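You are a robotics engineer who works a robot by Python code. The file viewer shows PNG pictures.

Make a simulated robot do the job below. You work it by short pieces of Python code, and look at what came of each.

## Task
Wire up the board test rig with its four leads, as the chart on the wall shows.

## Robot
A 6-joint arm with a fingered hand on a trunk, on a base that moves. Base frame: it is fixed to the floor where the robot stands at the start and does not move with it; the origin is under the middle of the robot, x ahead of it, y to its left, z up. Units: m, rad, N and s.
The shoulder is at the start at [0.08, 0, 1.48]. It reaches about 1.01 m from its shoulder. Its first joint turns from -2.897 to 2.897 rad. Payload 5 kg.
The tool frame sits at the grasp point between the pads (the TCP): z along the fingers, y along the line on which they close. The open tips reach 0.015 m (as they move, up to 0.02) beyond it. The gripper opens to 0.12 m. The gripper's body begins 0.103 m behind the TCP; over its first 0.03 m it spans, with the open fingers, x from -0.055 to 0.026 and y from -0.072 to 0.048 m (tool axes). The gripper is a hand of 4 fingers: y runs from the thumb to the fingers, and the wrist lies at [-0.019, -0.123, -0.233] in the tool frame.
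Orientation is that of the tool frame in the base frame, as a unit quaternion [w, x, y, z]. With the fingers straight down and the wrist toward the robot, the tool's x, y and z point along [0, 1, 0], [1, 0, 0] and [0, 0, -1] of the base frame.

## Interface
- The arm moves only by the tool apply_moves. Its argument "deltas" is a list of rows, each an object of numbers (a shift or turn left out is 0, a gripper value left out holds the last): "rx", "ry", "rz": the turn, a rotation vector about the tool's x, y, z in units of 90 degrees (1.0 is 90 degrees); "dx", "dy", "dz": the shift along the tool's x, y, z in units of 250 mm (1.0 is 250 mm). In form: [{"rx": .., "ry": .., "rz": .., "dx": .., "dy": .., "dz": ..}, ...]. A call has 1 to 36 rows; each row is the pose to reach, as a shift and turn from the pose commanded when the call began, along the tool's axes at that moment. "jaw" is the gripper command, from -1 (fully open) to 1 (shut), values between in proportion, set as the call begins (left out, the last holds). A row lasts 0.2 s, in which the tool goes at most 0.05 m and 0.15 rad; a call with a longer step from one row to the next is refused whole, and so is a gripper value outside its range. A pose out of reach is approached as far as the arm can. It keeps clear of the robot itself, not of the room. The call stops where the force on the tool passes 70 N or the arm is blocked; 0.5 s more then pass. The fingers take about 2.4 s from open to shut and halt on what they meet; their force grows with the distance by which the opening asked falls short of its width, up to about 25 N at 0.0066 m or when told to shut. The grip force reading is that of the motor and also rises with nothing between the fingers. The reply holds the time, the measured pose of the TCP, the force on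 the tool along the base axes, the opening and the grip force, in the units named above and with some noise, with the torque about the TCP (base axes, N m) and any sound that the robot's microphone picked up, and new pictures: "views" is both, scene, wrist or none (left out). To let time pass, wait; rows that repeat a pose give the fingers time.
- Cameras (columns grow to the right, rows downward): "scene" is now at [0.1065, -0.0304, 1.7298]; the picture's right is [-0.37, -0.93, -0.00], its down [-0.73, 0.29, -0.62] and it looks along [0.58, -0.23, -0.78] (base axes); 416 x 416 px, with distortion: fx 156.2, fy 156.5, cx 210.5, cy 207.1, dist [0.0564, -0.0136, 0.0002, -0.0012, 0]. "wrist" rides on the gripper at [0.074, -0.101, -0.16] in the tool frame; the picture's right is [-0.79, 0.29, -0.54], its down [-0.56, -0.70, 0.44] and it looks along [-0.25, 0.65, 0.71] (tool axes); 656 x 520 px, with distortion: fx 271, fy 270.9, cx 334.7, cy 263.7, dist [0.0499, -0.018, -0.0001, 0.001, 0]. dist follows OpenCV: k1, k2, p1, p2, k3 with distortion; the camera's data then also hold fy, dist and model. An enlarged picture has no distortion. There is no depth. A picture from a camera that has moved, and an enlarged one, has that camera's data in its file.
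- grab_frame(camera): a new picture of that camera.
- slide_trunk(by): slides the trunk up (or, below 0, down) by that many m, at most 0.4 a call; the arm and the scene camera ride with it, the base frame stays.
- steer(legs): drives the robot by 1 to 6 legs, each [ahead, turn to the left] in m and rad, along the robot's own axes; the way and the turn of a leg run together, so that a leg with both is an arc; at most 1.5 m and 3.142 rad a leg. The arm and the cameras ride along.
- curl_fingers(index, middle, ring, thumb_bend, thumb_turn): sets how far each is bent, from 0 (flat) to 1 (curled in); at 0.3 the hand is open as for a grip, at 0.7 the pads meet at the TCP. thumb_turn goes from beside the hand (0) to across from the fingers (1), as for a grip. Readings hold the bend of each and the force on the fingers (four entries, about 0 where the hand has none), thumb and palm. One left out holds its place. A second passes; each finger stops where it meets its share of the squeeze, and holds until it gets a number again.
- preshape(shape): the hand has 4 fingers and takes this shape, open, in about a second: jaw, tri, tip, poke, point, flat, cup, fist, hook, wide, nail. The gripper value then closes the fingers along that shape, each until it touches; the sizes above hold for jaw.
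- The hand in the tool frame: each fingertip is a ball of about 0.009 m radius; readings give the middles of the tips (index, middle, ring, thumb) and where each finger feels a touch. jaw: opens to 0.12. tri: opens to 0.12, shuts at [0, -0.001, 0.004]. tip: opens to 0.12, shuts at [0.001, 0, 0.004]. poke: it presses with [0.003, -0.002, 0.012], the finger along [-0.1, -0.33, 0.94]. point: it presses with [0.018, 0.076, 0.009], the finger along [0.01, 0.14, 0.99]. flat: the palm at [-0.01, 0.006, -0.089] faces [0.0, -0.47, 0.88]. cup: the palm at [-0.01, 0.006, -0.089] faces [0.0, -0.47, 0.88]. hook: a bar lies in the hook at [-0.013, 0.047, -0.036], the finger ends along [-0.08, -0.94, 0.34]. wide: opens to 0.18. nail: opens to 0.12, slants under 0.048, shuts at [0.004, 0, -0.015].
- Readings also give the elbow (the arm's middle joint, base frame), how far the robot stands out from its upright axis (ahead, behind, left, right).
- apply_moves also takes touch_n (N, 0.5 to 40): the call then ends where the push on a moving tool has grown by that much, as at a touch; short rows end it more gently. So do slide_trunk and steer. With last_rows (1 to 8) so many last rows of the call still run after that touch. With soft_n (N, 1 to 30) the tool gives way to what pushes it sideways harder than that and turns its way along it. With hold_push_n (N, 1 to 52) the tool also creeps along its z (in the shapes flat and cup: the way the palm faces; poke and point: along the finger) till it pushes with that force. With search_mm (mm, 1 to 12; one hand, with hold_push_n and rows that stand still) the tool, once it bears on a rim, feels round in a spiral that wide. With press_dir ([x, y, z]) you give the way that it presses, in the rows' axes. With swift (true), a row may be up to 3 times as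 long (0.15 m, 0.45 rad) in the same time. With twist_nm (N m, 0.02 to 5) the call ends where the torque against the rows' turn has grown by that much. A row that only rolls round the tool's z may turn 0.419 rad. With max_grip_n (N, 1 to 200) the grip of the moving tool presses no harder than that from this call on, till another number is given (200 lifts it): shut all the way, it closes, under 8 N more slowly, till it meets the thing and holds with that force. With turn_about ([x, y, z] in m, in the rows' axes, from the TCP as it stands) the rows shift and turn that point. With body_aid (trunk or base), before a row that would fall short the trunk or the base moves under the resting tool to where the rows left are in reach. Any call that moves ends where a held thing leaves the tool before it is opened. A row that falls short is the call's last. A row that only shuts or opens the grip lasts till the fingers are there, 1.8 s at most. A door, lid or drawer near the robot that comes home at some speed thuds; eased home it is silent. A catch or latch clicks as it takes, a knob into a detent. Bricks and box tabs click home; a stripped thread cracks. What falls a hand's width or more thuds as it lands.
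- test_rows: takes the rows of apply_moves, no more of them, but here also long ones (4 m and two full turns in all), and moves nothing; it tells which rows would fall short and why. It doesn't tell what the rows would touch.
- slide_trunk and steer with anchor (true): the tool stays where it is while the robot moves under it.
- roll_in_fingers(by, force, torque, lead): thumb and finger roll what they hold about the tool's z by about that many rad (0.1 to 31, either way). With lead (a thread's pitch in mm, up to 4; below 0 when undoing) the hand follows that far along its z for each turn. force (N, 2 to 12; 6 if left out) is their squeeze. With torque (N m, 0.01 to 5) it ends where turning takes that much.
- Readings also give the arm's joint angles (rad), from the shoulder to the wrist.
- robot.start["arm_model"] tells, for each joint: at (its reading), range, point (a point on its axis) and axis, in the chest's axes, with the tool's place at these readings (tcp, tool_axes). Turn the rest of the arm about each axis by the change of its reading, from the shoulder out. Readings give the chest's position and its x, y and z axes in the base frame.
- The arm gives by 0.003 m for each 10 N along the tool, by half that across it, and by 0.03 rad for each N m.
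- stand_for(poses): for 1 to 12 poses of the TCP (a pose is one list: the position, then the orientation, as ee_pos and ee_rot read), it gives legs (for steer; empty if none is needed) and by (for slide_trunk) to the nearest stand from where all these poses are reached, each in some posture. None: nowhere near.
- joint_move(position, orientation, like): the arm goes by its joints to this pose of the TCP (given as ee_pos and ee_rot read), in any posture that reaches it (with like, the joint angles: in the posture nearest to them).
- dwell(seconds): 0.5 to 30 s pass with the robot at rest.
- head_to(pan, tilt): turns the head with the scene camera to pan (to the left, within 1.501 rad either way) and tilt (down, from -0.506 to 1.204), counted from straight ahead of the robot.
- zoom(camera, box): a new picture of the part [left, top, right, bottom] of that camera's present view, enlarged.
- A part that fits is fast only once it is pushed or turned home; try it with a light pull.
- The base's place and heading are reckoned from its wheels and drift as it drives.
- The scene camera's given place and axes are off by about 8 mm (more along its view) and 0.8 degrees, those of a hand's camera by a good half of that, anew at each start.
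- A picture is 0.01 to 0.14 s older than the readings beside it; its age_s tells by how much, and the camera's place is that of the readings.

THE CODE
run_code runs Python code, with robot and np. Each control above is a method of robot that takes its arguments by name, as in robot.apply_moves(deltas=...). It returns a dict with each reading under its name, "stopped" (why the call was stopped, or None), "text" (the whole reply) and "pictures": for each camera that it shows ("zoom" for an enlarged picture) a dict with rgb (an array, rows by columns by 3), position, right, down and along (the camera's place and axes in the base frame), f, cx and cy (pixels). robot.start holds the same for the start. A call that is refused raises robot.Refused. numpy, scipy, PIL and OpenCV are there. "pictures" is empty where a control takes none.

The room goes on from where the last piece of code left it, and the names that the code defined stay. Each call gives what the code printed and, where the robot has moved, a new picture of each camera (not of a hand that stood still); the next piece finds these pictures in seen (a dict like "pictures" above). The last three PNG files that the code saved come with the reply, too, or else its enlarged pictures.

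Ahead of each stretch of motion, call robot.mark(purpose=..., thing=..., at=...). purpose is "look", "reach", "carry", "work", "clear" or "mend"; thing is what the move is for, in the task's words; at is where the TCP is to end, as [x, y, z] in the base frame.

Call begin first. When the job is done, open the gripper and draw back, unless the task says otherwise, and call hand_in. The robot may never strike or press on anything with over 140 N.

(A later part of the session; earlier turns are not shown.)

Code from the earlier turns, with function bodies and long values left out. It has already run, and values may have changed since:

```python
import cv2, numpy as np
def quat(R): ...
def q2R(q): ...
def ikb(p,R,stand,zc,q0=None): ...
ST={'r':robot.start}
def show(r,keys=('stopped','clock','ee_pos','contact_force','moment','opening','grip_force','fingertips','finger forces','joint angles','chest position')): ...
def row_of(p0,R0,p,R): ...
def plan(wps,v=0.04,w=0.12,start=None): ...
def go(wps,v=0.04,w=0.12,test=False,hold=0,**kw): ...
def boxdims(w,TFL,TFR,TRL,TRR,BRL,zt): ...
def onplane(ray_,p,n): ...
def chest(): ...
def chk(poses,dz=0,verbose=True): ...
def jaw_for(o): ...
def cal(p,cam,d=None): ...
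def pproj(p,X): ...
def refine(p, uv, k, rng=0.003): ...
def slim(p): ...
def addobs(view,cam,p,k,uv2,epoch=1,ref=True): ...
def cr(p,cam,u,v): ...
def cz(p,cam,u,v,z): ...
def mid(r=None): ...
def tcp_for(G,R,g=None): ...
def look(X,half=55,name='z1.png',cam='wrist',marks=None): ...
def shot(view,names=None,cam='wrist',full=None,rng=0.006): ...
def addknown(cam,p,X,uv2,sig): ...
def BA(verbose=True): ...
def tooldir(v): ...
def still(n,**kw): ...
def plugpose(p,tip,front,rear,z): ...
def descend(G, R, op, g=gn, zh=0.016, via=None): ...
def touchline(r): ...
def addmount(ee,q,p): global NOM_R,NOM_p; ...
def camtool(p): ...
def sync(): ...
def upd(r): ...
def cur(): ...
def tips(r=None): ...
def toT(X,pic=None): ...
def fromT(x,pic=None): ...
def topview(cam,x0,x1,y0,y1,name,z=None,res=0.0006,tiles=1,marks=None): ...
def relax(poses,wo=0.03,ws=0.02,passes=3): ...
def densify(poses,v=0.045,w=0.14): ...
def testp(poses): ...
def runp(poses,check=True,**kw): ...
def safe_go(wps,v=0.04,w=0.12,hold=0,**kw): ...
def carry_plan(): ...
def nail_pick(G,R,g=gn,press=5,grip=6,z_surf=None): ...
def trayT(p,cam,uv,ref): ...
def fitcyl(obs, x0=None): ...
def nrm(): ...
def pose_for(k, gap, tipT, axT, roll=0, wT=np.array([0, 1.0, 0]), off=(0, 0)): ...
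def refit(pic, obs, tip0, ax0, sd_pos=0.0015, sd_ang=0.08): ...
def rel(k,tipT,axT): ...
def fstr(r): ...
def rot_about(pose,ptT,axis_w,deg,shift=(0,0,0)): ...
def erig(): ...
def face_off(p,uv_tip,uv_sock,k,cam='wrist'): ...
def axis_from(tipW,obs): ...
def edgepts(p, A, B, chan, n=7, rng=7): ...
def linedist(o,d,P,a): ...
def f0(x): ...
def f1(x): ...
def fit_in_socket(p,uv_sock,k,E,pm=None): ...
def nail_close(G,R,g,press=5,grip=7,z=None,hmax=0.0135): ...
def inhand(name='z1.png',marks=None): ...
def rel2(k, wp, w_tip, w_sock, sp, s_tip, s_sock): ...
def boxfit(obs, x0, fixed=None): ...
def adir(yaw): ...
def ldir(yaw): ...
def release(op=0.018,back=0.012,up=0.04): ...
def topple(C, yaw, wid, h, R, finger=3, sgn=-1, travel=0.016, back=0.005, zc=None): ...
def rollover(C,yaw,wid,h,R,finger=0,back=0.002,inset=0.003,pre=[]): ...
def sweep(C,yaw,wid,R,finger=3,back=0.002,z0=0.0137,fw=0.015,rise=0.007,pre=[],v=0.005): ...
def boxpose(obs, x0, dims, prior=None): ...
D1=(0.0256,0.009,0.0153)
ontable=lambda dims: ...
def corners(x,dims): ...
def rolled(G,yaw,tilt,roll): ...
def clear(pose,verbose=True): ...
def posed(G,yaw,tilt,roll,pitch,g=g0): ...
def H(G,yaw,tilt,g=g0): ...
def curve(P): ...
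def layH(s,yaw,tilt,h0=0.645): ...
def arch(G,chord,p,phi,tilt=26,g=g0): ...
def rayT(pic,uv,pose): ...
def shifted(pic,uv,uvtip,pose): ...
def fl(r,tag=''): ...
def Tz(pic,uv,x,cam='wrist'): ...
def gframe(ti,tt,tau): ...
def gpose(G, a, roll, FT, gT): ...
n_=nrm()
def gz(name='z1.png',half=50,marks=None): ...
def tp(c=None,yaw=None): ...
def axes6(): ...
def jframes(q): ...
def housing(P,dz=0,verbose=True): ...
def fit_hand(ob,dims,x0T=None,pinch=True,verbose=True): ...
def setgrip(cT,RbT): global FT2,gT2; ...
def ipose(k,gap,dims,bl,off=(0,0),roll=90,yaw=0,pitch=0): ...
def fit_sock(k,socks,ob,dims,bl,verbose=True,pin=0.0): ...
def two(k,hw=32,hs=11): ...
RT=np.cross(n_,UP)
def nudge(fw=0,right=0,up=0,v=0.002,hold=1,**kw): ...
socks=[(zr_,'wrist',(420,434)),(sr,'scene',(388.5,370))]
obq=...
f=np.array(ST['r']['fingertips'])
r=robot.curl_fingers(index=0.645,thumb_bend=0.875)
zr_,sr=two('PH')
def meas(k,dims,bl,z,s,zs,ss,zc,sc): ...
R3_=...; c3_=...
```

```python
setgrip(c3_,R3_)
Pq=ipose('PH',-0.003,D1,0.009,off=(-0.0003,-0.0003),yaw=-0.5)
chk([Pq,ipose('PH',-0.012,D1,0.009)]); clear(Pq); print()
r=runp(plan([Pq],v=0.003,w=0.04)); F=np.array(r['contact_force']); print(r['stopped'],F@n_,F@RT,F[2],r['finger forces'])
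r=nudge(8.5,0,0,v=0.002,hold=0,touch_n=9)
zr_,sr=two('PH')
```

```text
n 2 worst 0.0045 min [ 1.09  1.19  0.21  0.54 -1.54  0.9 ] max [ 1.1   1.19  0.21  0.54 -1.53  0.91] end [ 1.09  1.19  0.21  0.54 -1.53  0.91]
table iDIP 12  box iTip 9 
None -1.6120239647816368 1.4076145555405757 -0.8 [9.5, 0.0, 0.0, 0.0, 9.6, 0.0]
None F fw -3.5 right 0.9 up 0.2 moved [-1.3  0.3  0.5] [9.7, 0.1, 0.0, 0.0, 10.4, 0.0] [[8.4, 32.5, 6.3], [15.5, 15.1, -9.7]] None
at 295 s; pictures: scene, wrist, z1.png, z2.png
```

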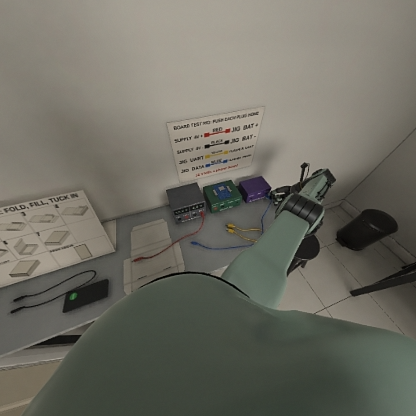

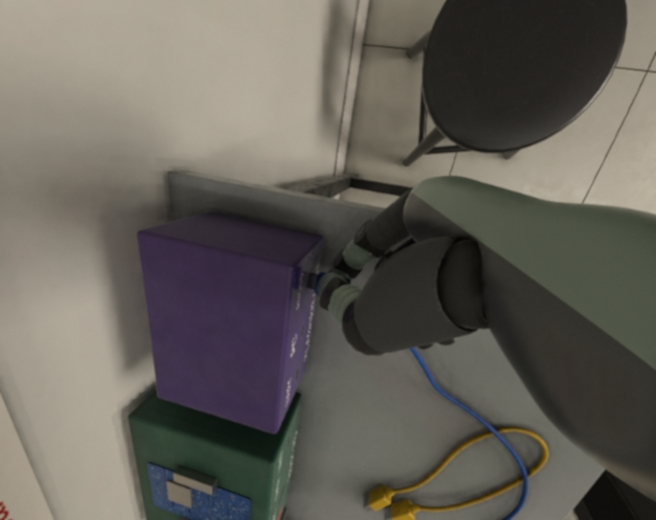

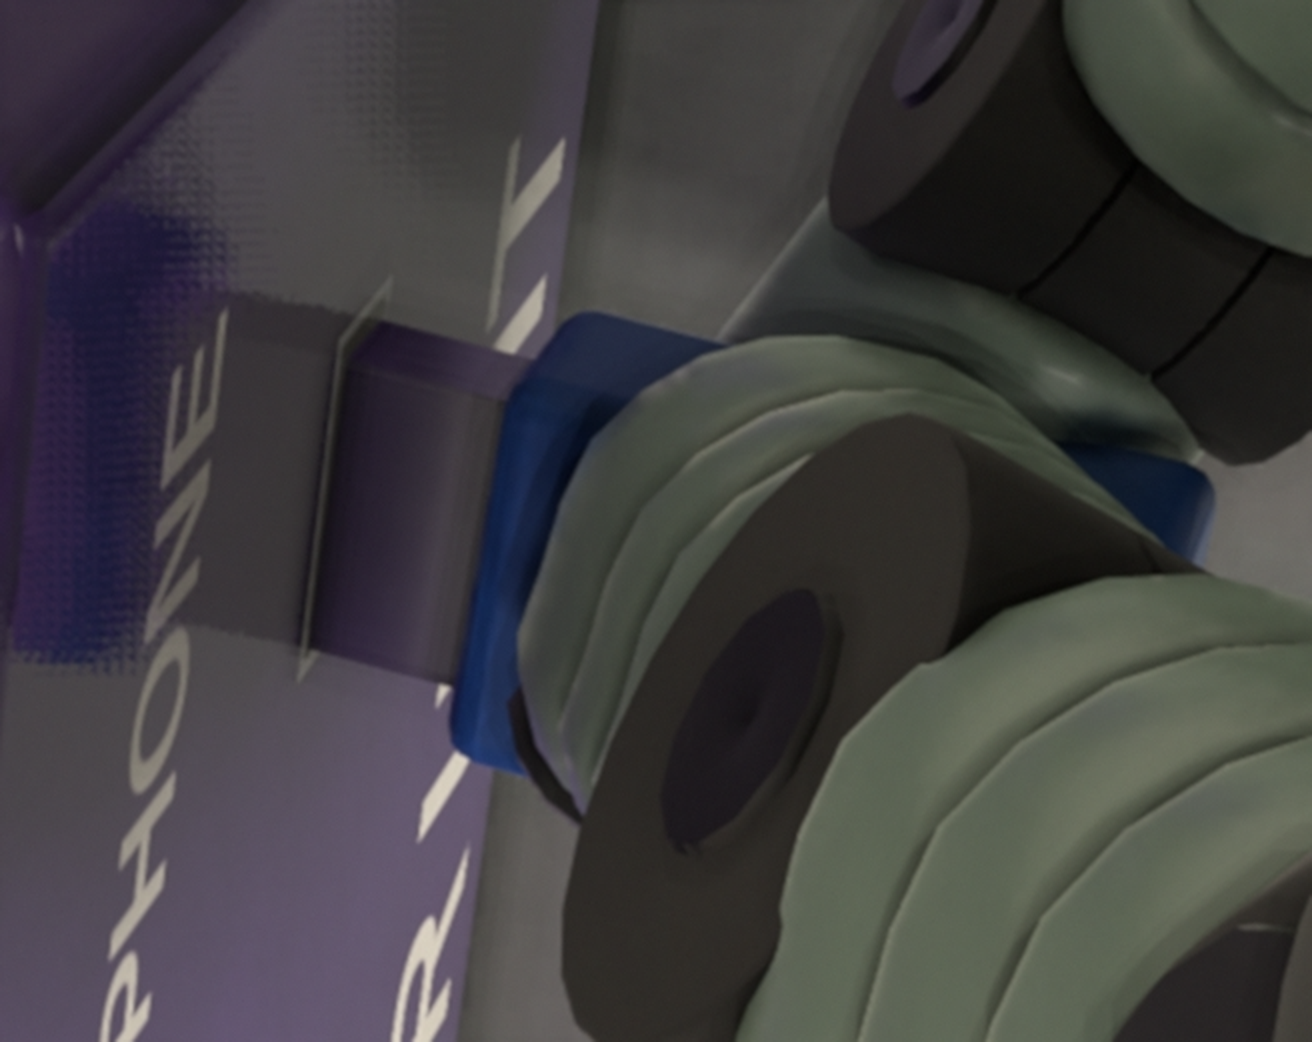

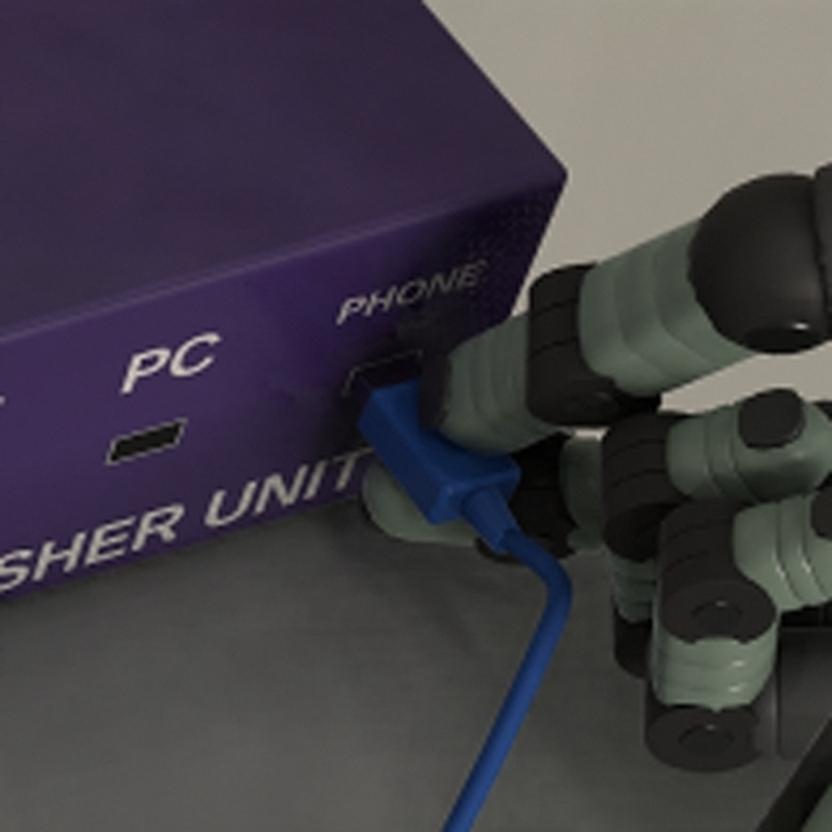

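```python
print(ST['r']['text'])
print(cur()[0])
for dz in (0,-0.04,-0.07,-0.1): chk([Pq,ipose('PH',-0.015,D1,0.009)],dz=dz)
c3_,R3_,o=meas('PH',D1,0.009,zr_,sr,(345,480),(385,375),[(580,308),(508,404),(446,745),(1219,475)],[(373,391),(358,422),(446,490),(431,525),(521,465)])
```

```text
clock: 294.9
ee_pos: [0.7802, -0.9177, 0.8775]
ee_rot: [-0.498, 0.81, -0.192, 0.242]
contact_force: [-3.6, -0.7, 0.2]
moment: [0.02, 0.05, -0.11]
opening: 0.0095
grip_force: 10.3
shape: fingers
bend: [0.53, 0.93, 0.95, 0.8, 0.97]
finger forces: [9.7, 0.1, 0.0, 0.0, 10.4, 0.0]
fingertips: [[0.0084, 0.0325, 0.0063], [-0.0123, -0.0041, -0.0561], [-0.033, -0.0083, -0.0655], [0.0155, 0.0151, -0.0097]]
touch: [[0.0105, 0.0314, -0.0022], -, -, [0.0116, 0.0196, -0.0021]]
joint angles: [1.11, 1.18, 0.0, 0.234, 0.539, -1.548, 0.916]
elbow: [0.5042, -0.7182, 1.1678]
out of reach, approached as far as the arm can: row 2 (row 2: the arm is stretched; short by 0.003 m and 0.0 rad)
joints allow a turn about the tool's z of: [0.0, -1.222]
trunk travel left (down, up): [-0.564, 0.276]
robot x, y, heading: [0.2622, -0.3621, -0.04]
stands out: [0.562, 0.296, 0.338, 0.706]
chest position: [0.2601, -0.3598, 1.2839]
chest axes: [[0.9993, -0.0366, 0.0004], [0.0366, 0.9993, 0.0003], [-0.0004, -0.0003, 1.0]]
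head pan, tilt: [-0.374, 0.899]
[ 0.7816 -0.9177  0.8768]
n 2 worst 0.0066 min [ 1.09  1.19  0.21  0.54 -1.54  0.91] max [ 1.1   1.2   0.21  0.54 -1.52  0.91] end [ 1.09  1.2   0.21  0.54 -1.52  0.91]
n 2 worst 0.0 min [ 1.09  1.11  0.33  0.54 -1.73  0.97] max [ 1.1   1.19  0.51  0.55 -1.64  1.02] end [ 1.09  1.19  0.33  0.54 -1.64  0.97]
n 2 worst 0.0 min [ 1.09  1.1   0.49  0.55 -1.8   1.04] max [ 1.1   1.16  0.61  0.56 -1.75  1.07] end [ 1.09  1.16  0.49  0.55 -1.75  1.04]
n 2 worst 0.0 min [ 1.09  1.11  0.58  0.56 -1.87  1.09] max [ 1.1   1.16  0.67  0.57 -1.82  1.11] end [ 1.09  1.16  0.58  0.56 -1.82  1.09]
wrist shift [-0.7 -0.3 -0.4]
scene shift [0.6 0.3 0.2]
{'gap': -2.5, 'right': 0.3, 'up': 0.3, 'yaw': -2.7, 'pitch': -1.4, 'roll': -1.8} rms 0.21
 res [0.42, 0.36, 0.45, 0.42, 0.08, 0.42, 0.25, 0.36, 0.62]
index [  1.1 -11.2  -1.4] thumb [-0.9 11.7  7.5]
at 295 s; pictures: none, as the robot has not moved
```

```python
r=robot.slide_trunk(by=-0.08,anchor=True); fl(r,'trunk'); F=np.array(r['contact_force']); print(r['stopped'],r['chest position'],r['ee_pos'],F@n_,F@RT,F[2],r['joint angles'])
zr_,sr=two('PH')
```

```text
trunk fingers [0.53, 0.93, 0.95, 0.8, 0.97] 0.0096 [[8.4, 32.5, 6.3], [-12.3, -4.1, -56.1], [-33.0, -8.3, -65.5], [15.5, 15.1, -9.7]] [10.0, 0.0, 0.1, 0.0, 9.1, 0.1] 10.2
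None [0.2614, -0.361, 1.2065] [0.7805, -0.9179, 0.8783] -2.8744085029913937 0.4876225568313814 -1.1 [1.11, 1.096, 0.0, 0.646, 0.56, -1.831, 1.089]
at 297 s; pictures: scene, wrist, z1.png, z2.png
```

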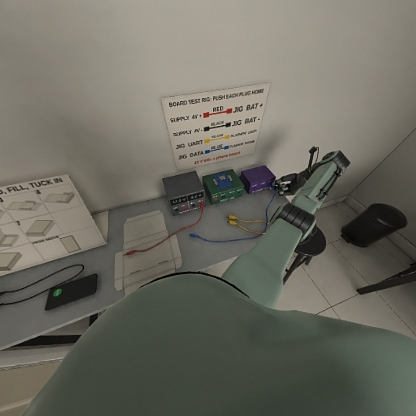

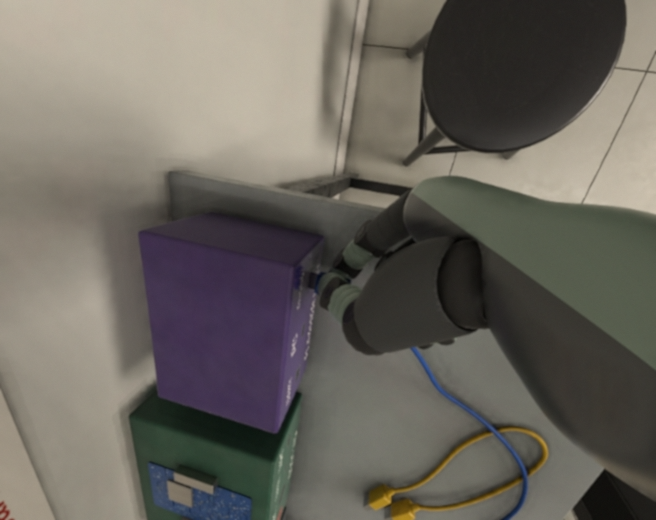

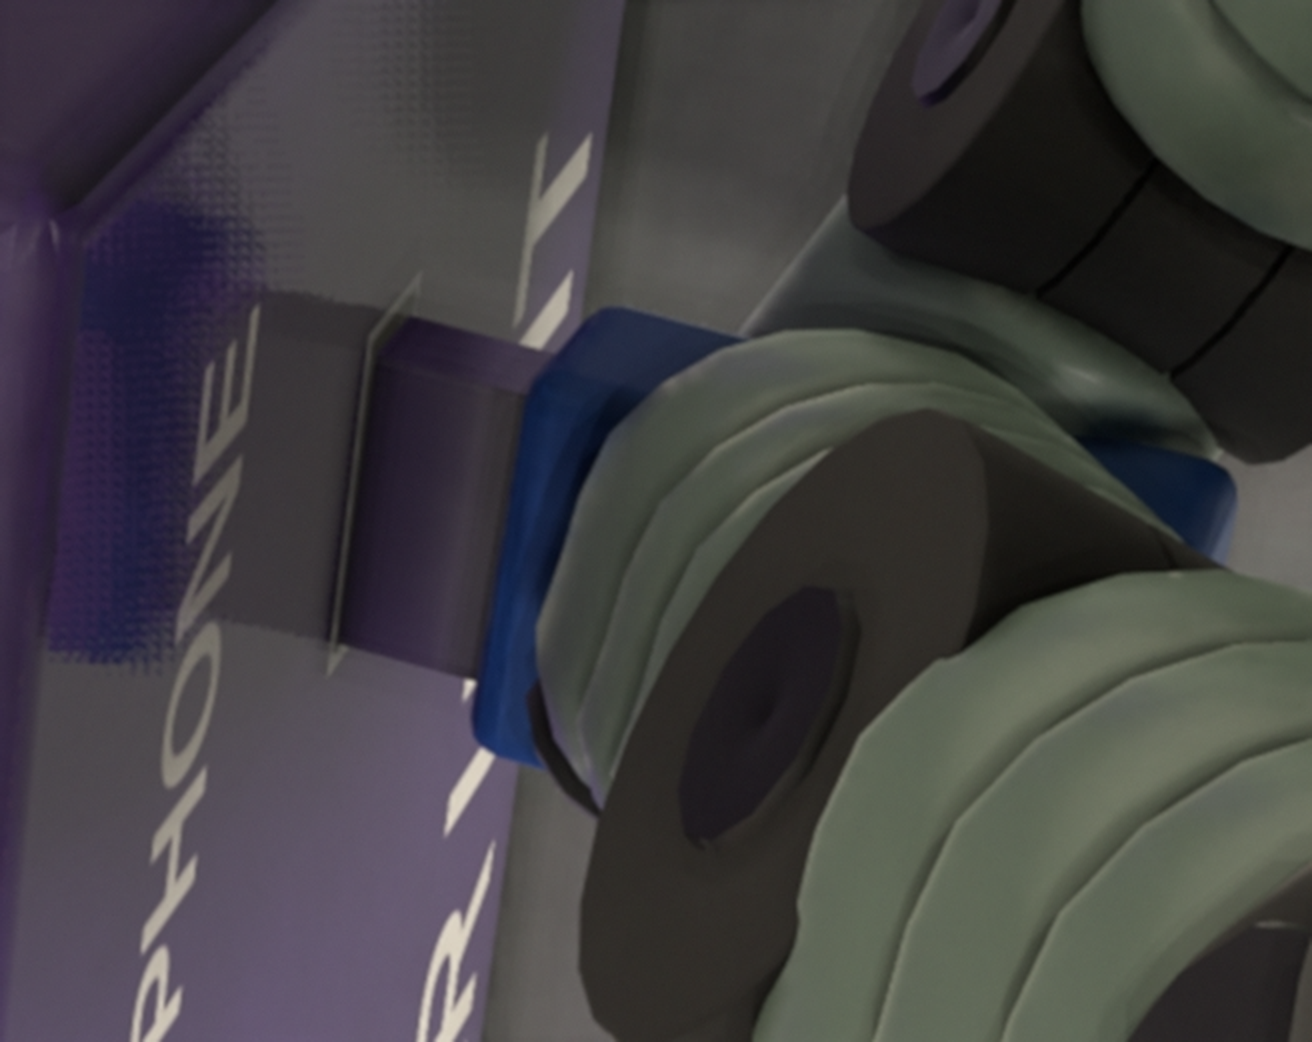

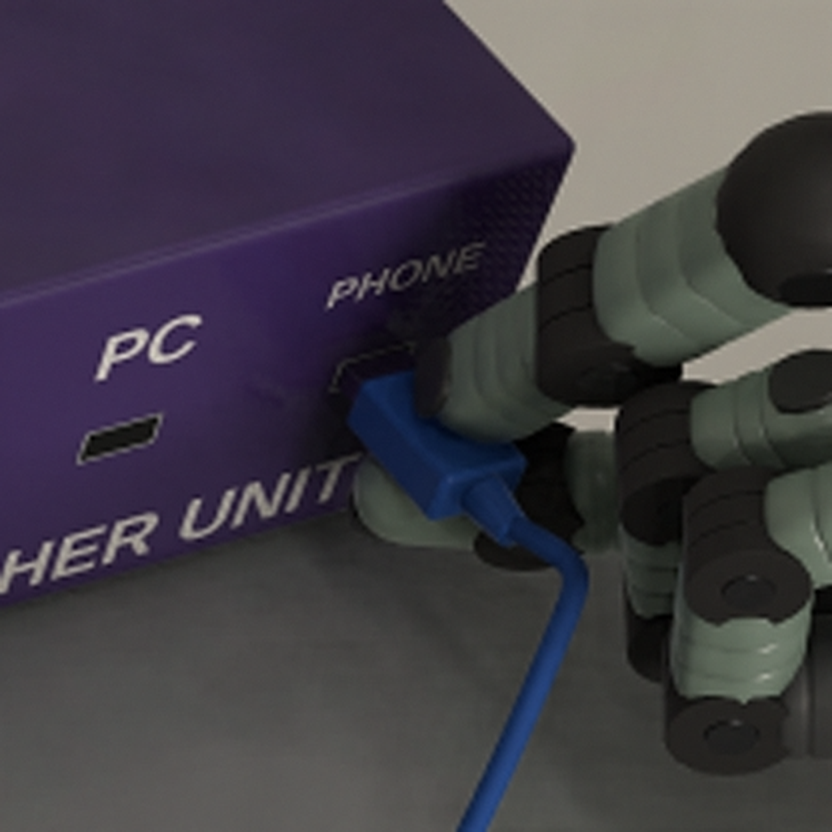

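```python
r=nudge(8.5,0.3,-0.3,v=0.002,hold=0,touch_n=8)
print(r['text'][:300])
zr_,sr=two('PH')
```

```text
None F fw -10.3 right 1.0 up 0.5 moved [ 5.1 -0.1 -0.4] [11.1, 0.1, 0.1, 0.0, 11.5, 0.0] [[6.8, 33.7, 7.6], [13.6, 15.9, -9.6]] None
clock: 298.2
ee_pos: [0.785, -0.9189, 0.8775]
ee_rot: [-0.497, 0.811, -0.194, 0.241]
contact_force: [-10.3, -0.3, 0.5]
moment: [-0.02, 0.16, -0.19]
opening: 0.0096
grip_force: 10.7
shape: fingers
bend: [0.52, 0.93, 0.95, 0.8, 0.98]
finger forces: [11.1, 0.1, 0.1, 0.0, 11.5, 0.0]
fingertips: [[0.0068
at 298 s; pictures: scene, wrist, z1.png, z2.png
```

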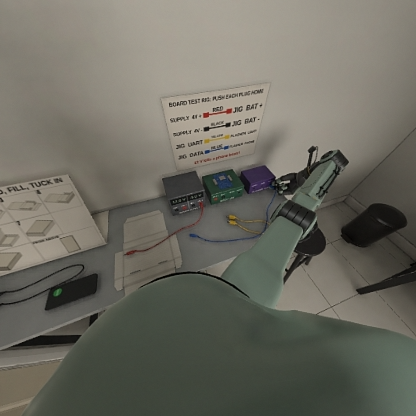

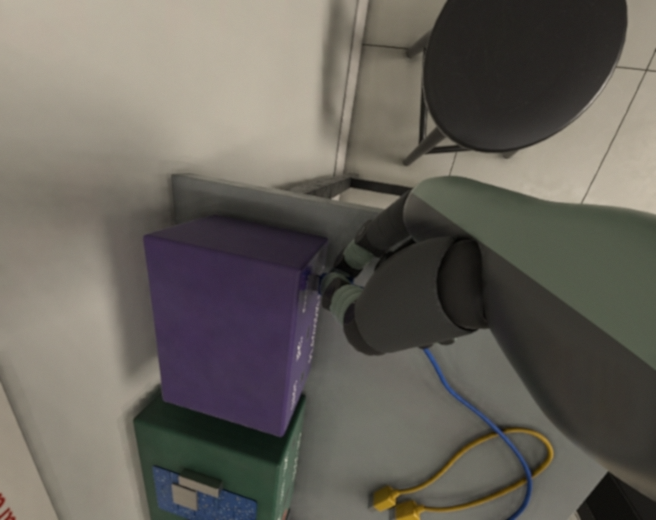

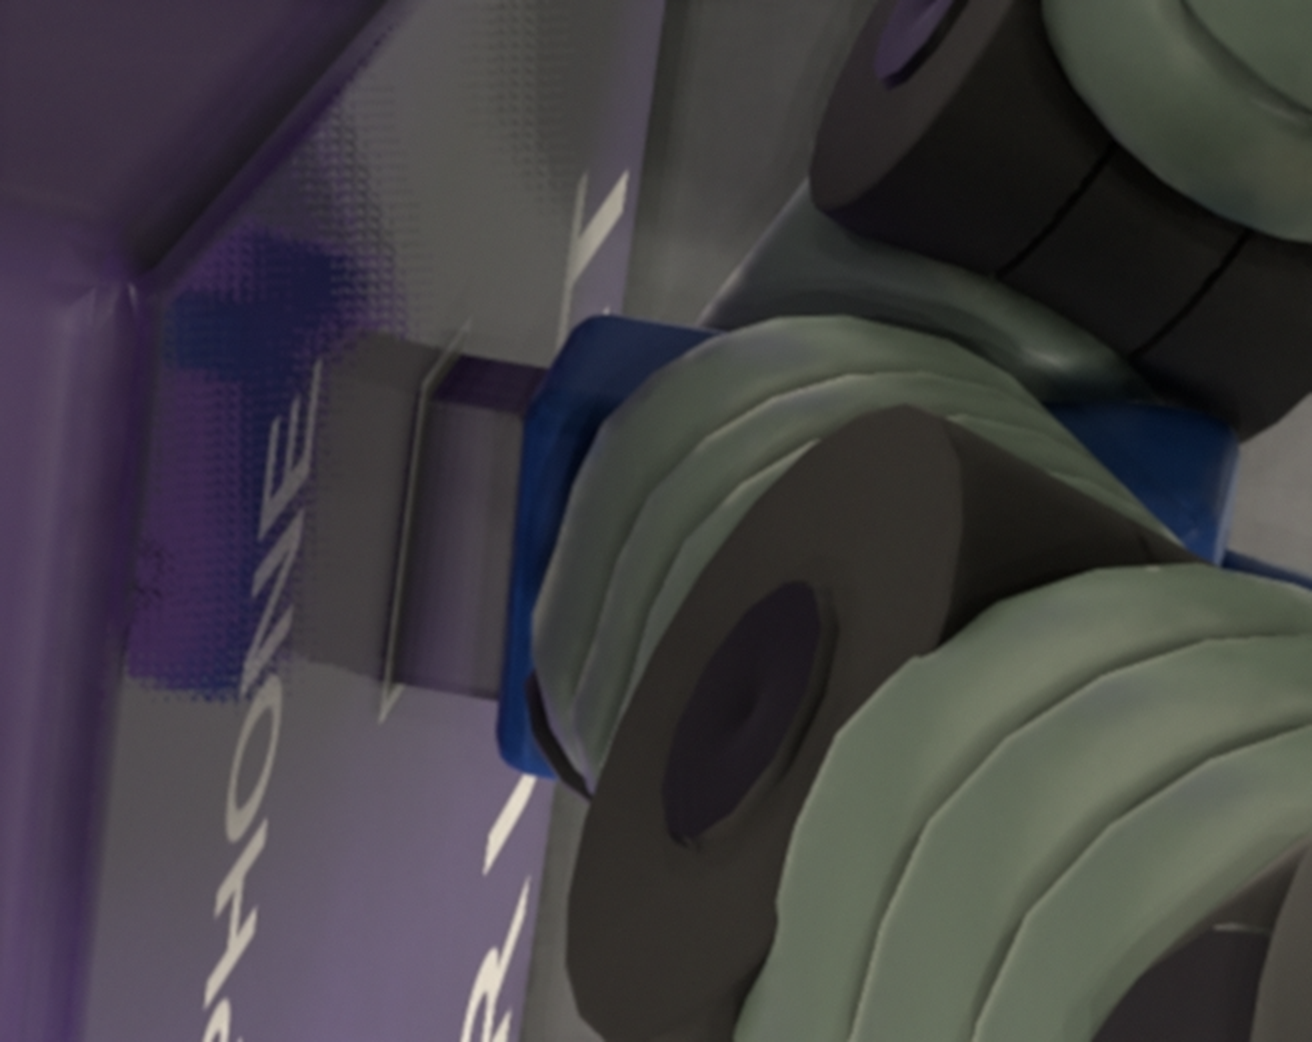

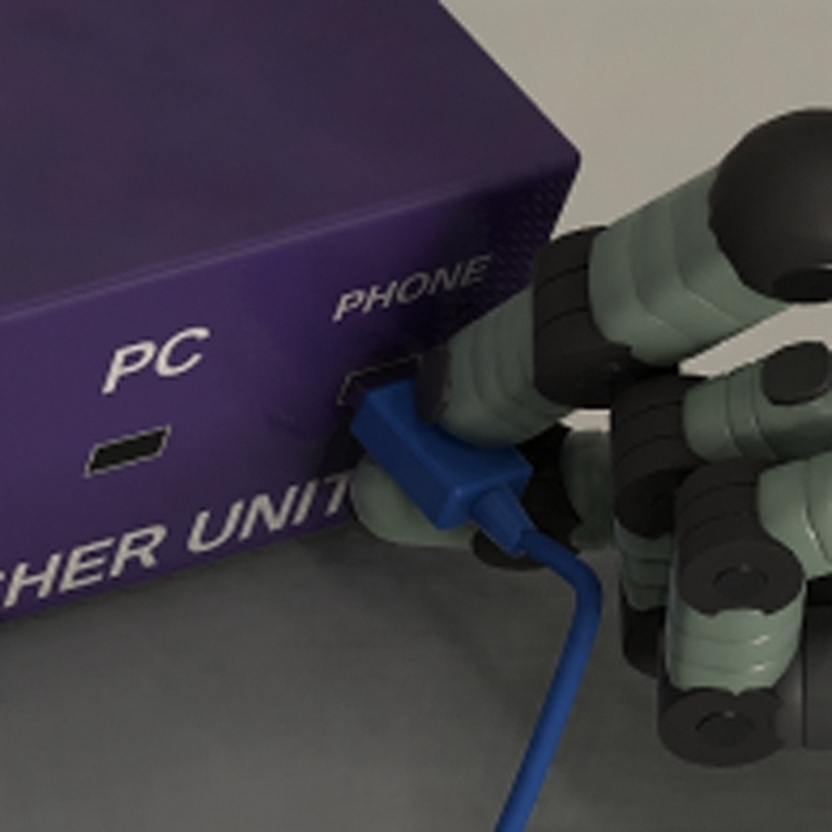

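```python
r=nudge(5.5,-0.3,0,v=0.002,hold=0,touch_n=7)
print(r['text'][:200], [l for l in r['text'].split('\n') if 'sound' in l or 'click' in l], r.get('touch'))
zr_,sr=two('PH')
```

```text
None F fw -11.4 right 1.5 up 0.6 moved [ 4.3 -0.2  0.8] [11.9, 0.1, 0.1, 0.0, 13.3, 0.0] [[6.8, 33.7, 7.6], [13.1, 16.2, -9.9]] None
clock: 299.6
ee_pos: [0.7891, -0.9192, 0.8792]
ee_rot: [-0.497, 0.811, -0.195, 0.241]
contact_force: [-11.5, -0.8, 0.6]
moment: [-0.01, 0.23, -0.23]
opening: 0.01
grip_force: 12.6
shape: fingers
bend: [] [[0.0106, 0.0315, -0.0008], None, None, [0.0103, 0.0217, -0.0043]]
at 300 s; pictures: scene, wrist, z1.png, z2.png
```

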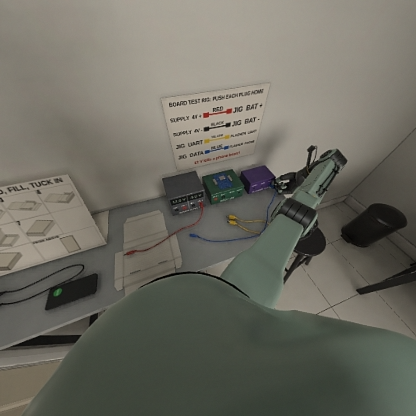

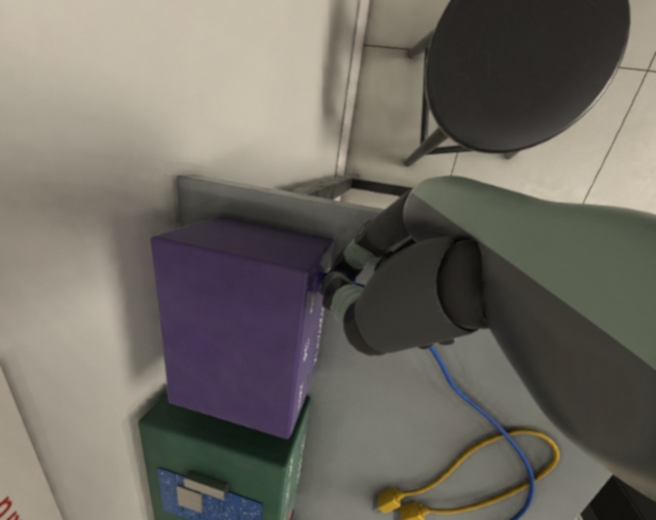

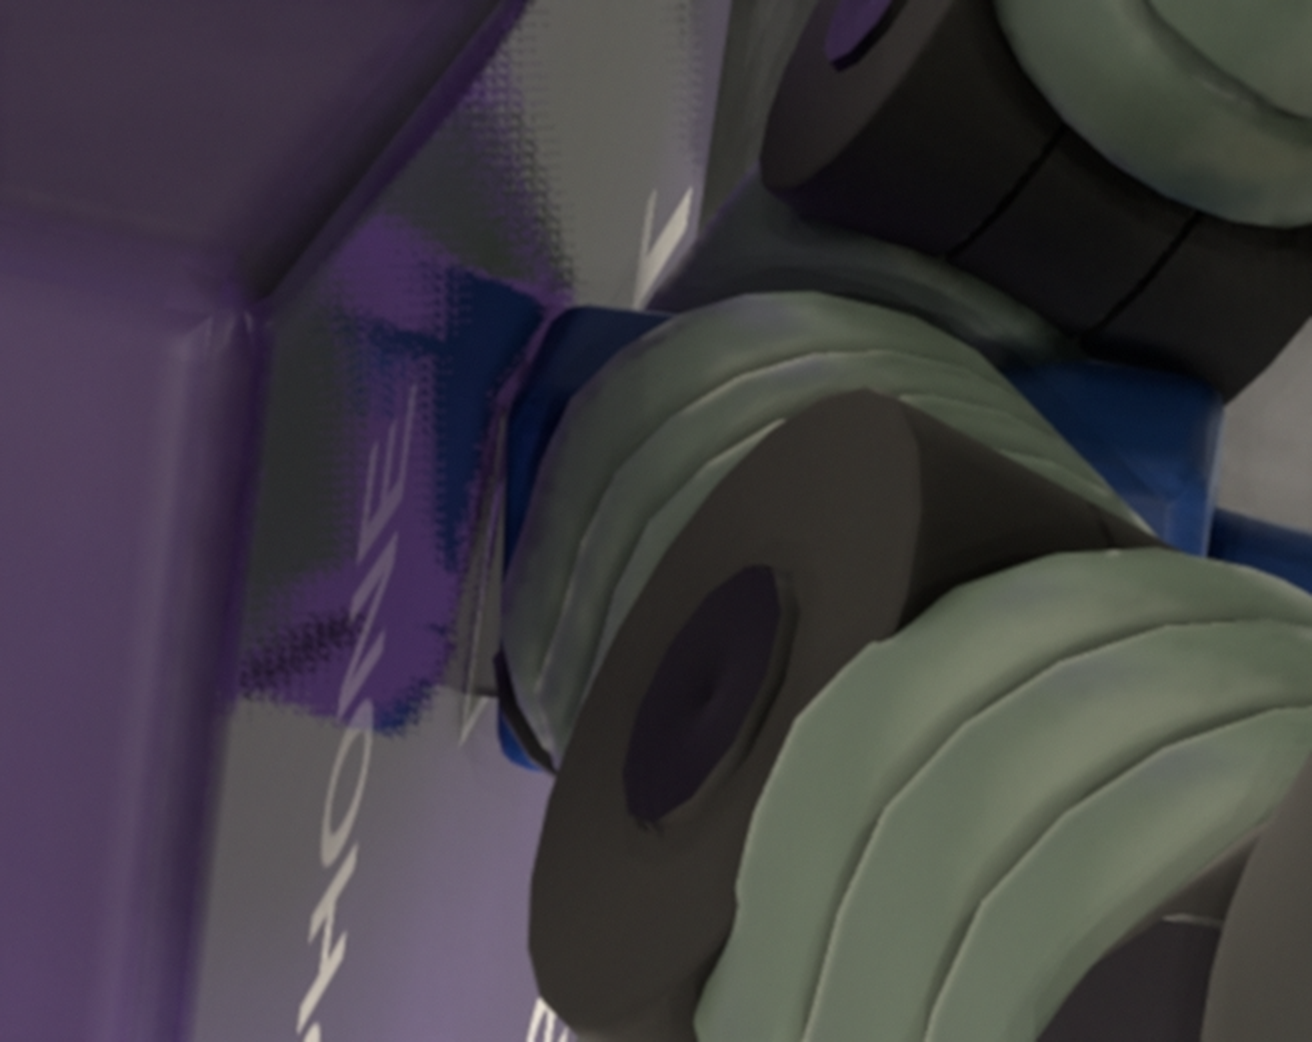

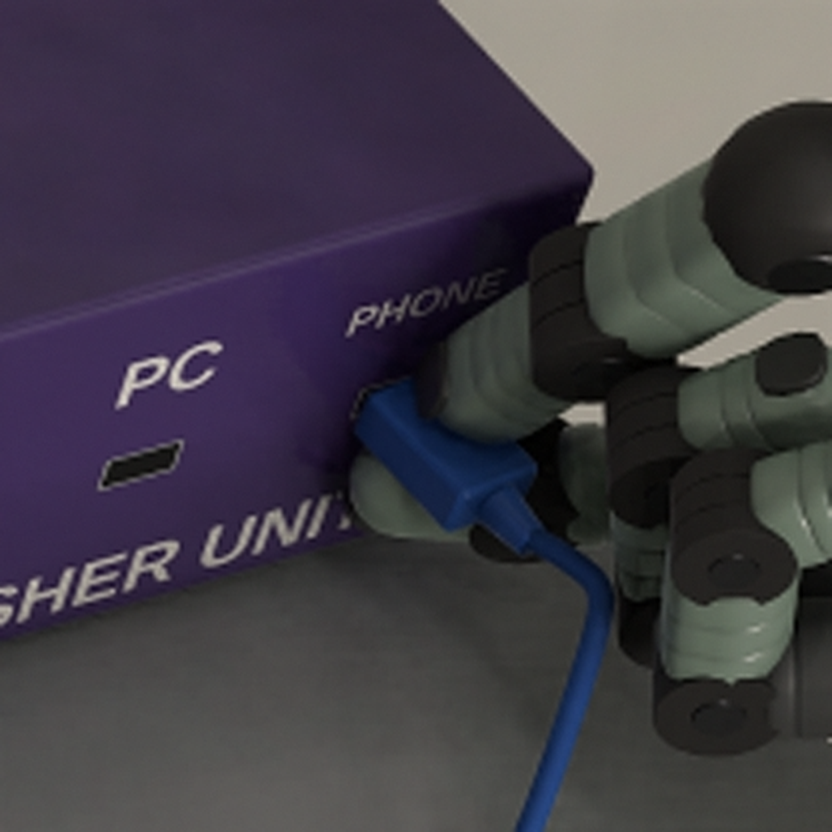

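```python
r=nudge(1.5,-2.2,0,v=0.0012,hold=1,touch_n=7)
print([l for l in r['text'].split('\n') if 'sound' in l or 'click' in l], r.get('touch'))
zr_,sr=two('PH')
```

```text
None F fw -12.5 right 3.8 up 1.4 moved [ 0.6 -0.8 -0.2] [13.9, 0.0, 0.1, 0.0, 12.8, 0.1] [[8.2, 35.3, 7.3], [12.9, 17.3, -10.1]] None
[] [[0.0095, 0.0331, 0.0023], None, None, [0.0096, 0.0219, -0.0042]]
at 301 s; pictures: scene, wrist, z1.png, z2.png
```

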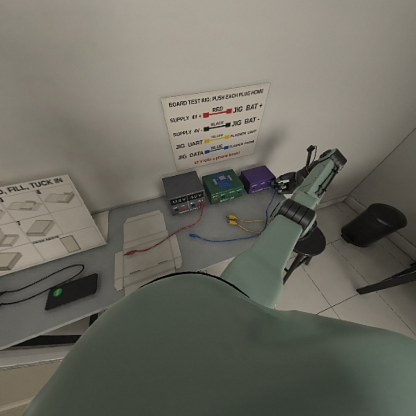

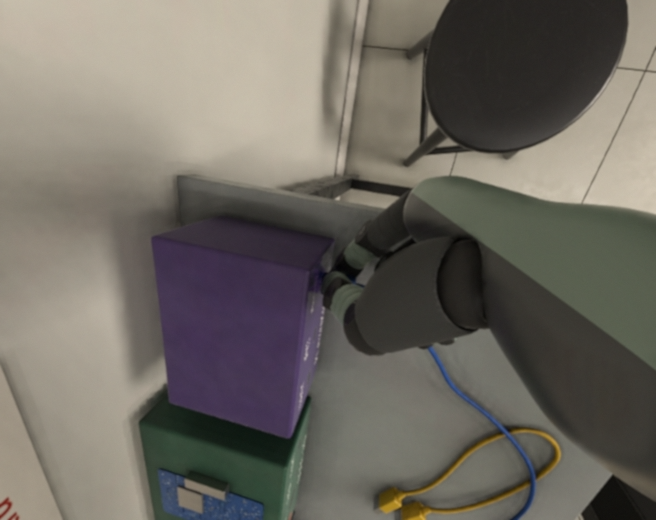

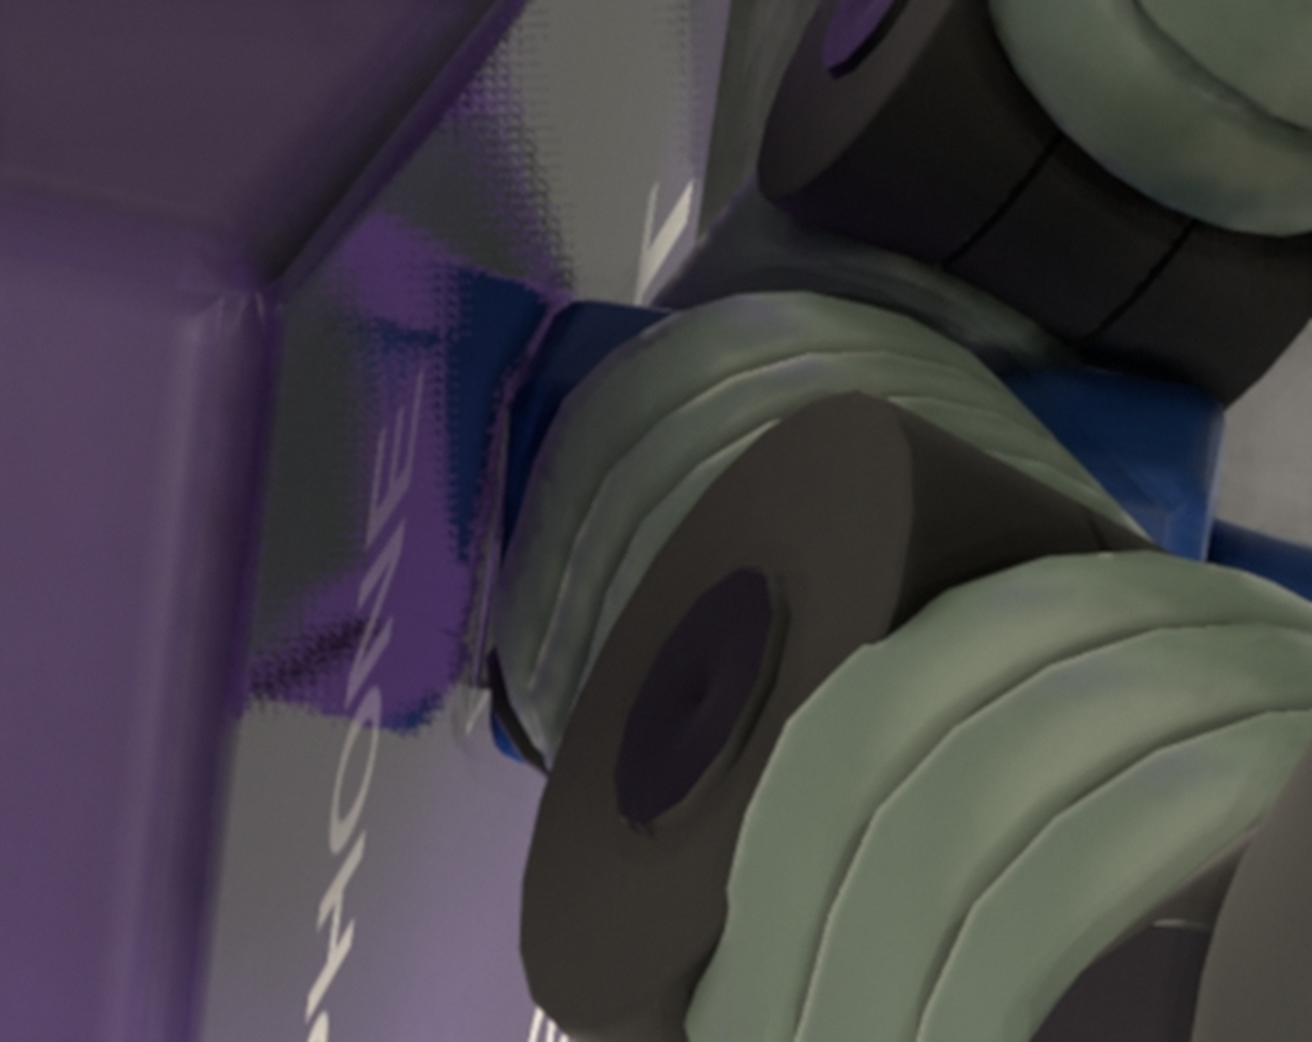

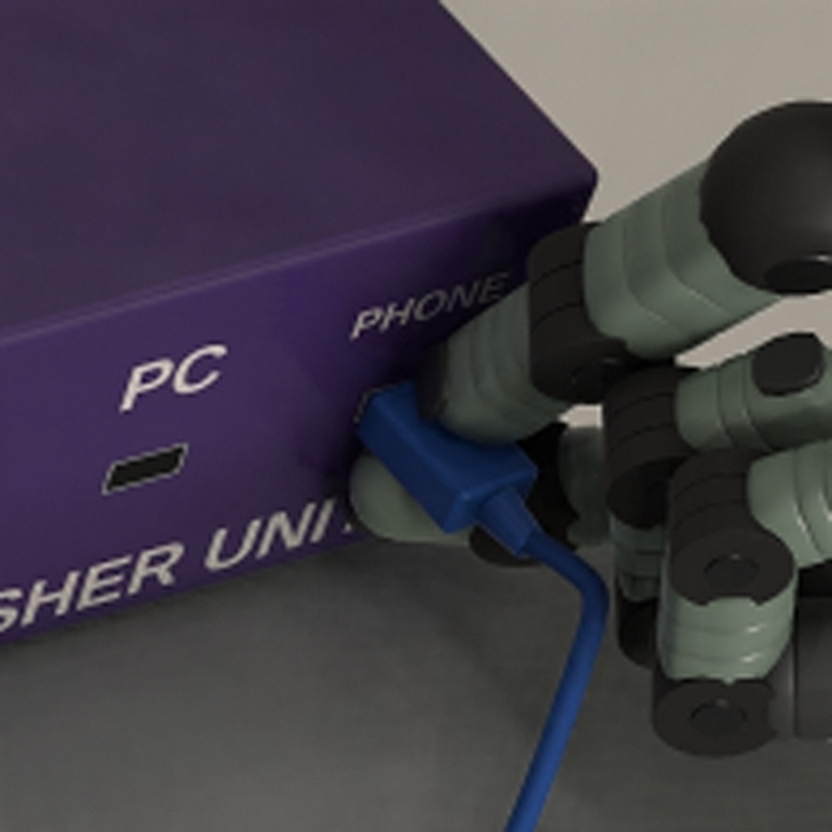

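```python
r=nudge(-4.5,1.0,-0.3,v=0.002,hold=1)
for i in range(4):
    F=np.array(r['contact_force'])@n_
    if F>2.0: break
    r=nudge(-min(2.5,max(0.8,(2.8-F)*0.45)),0,0,v=0.002,hold=1)
zr_,sr=two('PH')
```

```text
None F fw -8.2 right 2.3 up 1.2 moved [-1.4  0.2 -1. ] [10.9, 0.0, 0.1, 0.1, 11.9, 0.0] [[8.2, 35.3, 7.3], [14.2, 16.2, -10.2]] None
None F fw -2.6 right 3.7 up 2.1 moved [ 0.  -0.5 -0.3] [10.0, 0.0, 0.1, 0.1, 11.7, 0.0] [[9.2, 34.0, 6.9], [14.2, 16.2, -10.2]] None
None F fw -0.3 right 3.1 up 2.6 moved [0.2 0.1 0.4] [9.5, 0.0, 0.0, 0.0, 11.7, 0.0] [[9.2, 34.0, 6.9], [14.4, 16.1, -9.6]] None
None F fw 1.6 right 3.1 up 2.2 moved [-1.7 -0.3 -1.2] [9.6, 0.0, 0.0, 0.0, 11.7, 0.0] [[9.2, 34.0, 6.9], [16.3, 15.9, -10.0]] None
None F fw 2.1 right 1.1 up 2.5 moved [-0.7  0.5  0.1] [9.6, 0.0, 0.0, 0.0, 11.0, 0.0] [[9.2, 34.0, 6.9], [16.3, 15.9, -10.0]] None
at 304 s; pictures: scene, wrist, z1.png, z2.png
```

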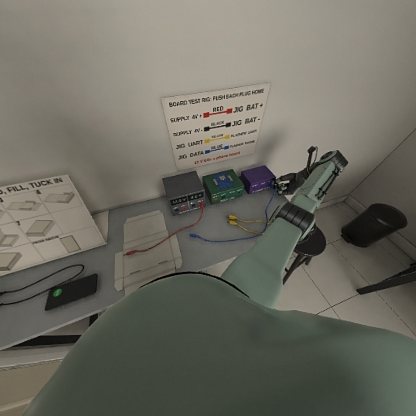

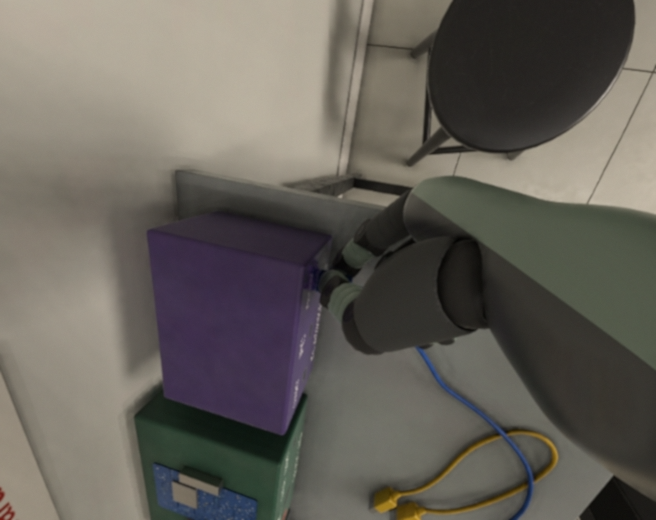

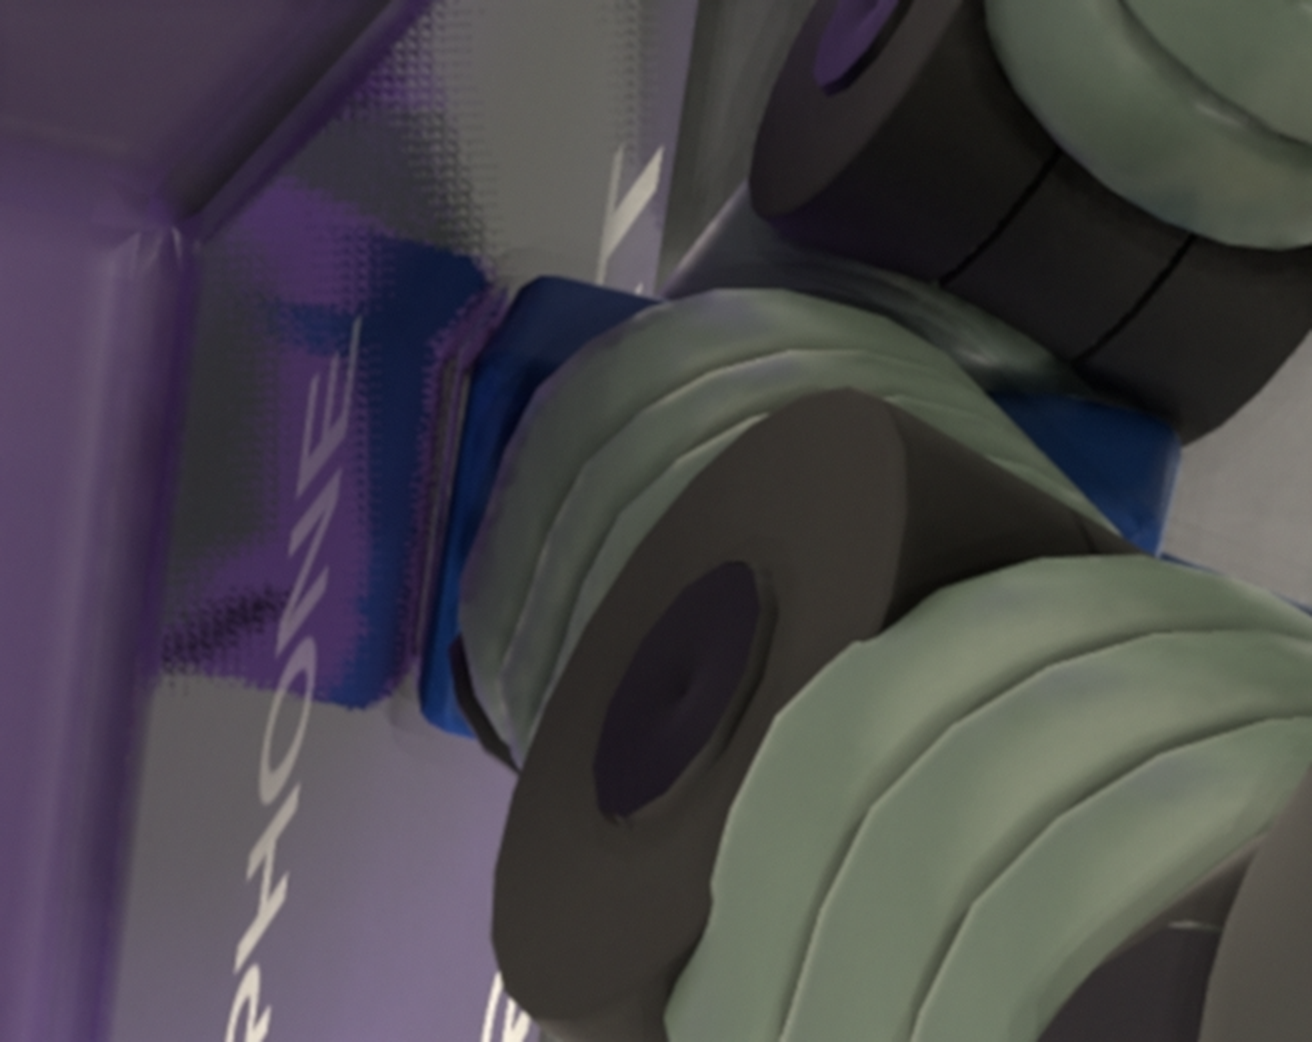

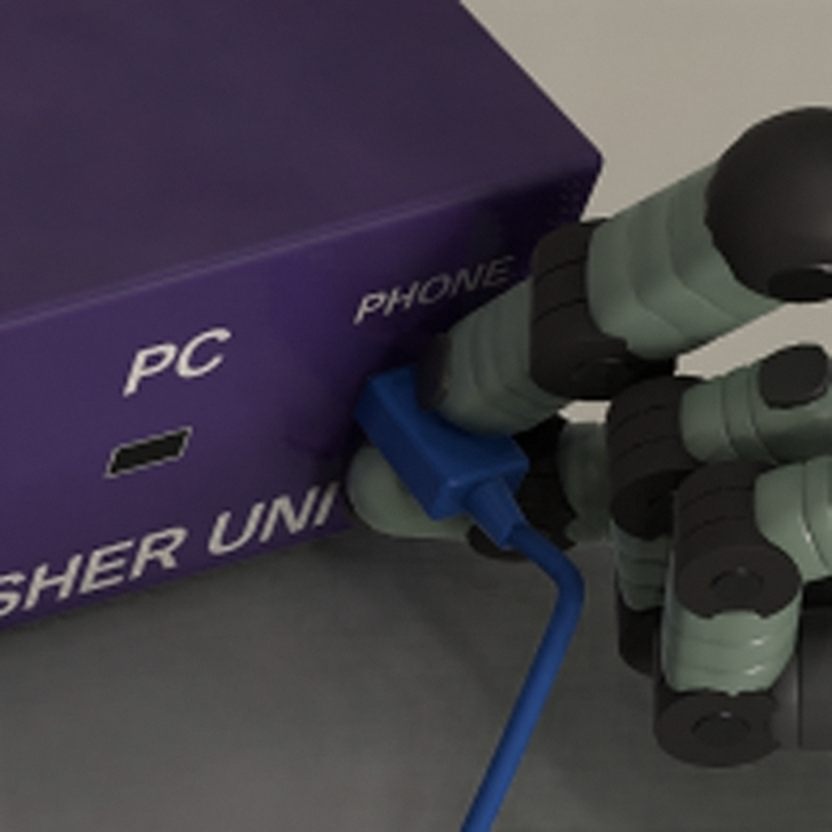

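```python
r=nudge(10.0,-1.0,-0.6,v=0.003,hold=1,touch_n=15)
zr_,sr=two('PH')
```

```text
None F fw -11.5 right 2.1 up 3.4 moved [ 1.4  0.1 -0.2] [9.8, 0.0, 0.0, 0.1, 15.2, 0.1] [[8.9, 34.2, 6.3], [15.3, 16.2, -9.9]] None
at 306 s; pictures: scene, wrist, z1.png, z2.png
```

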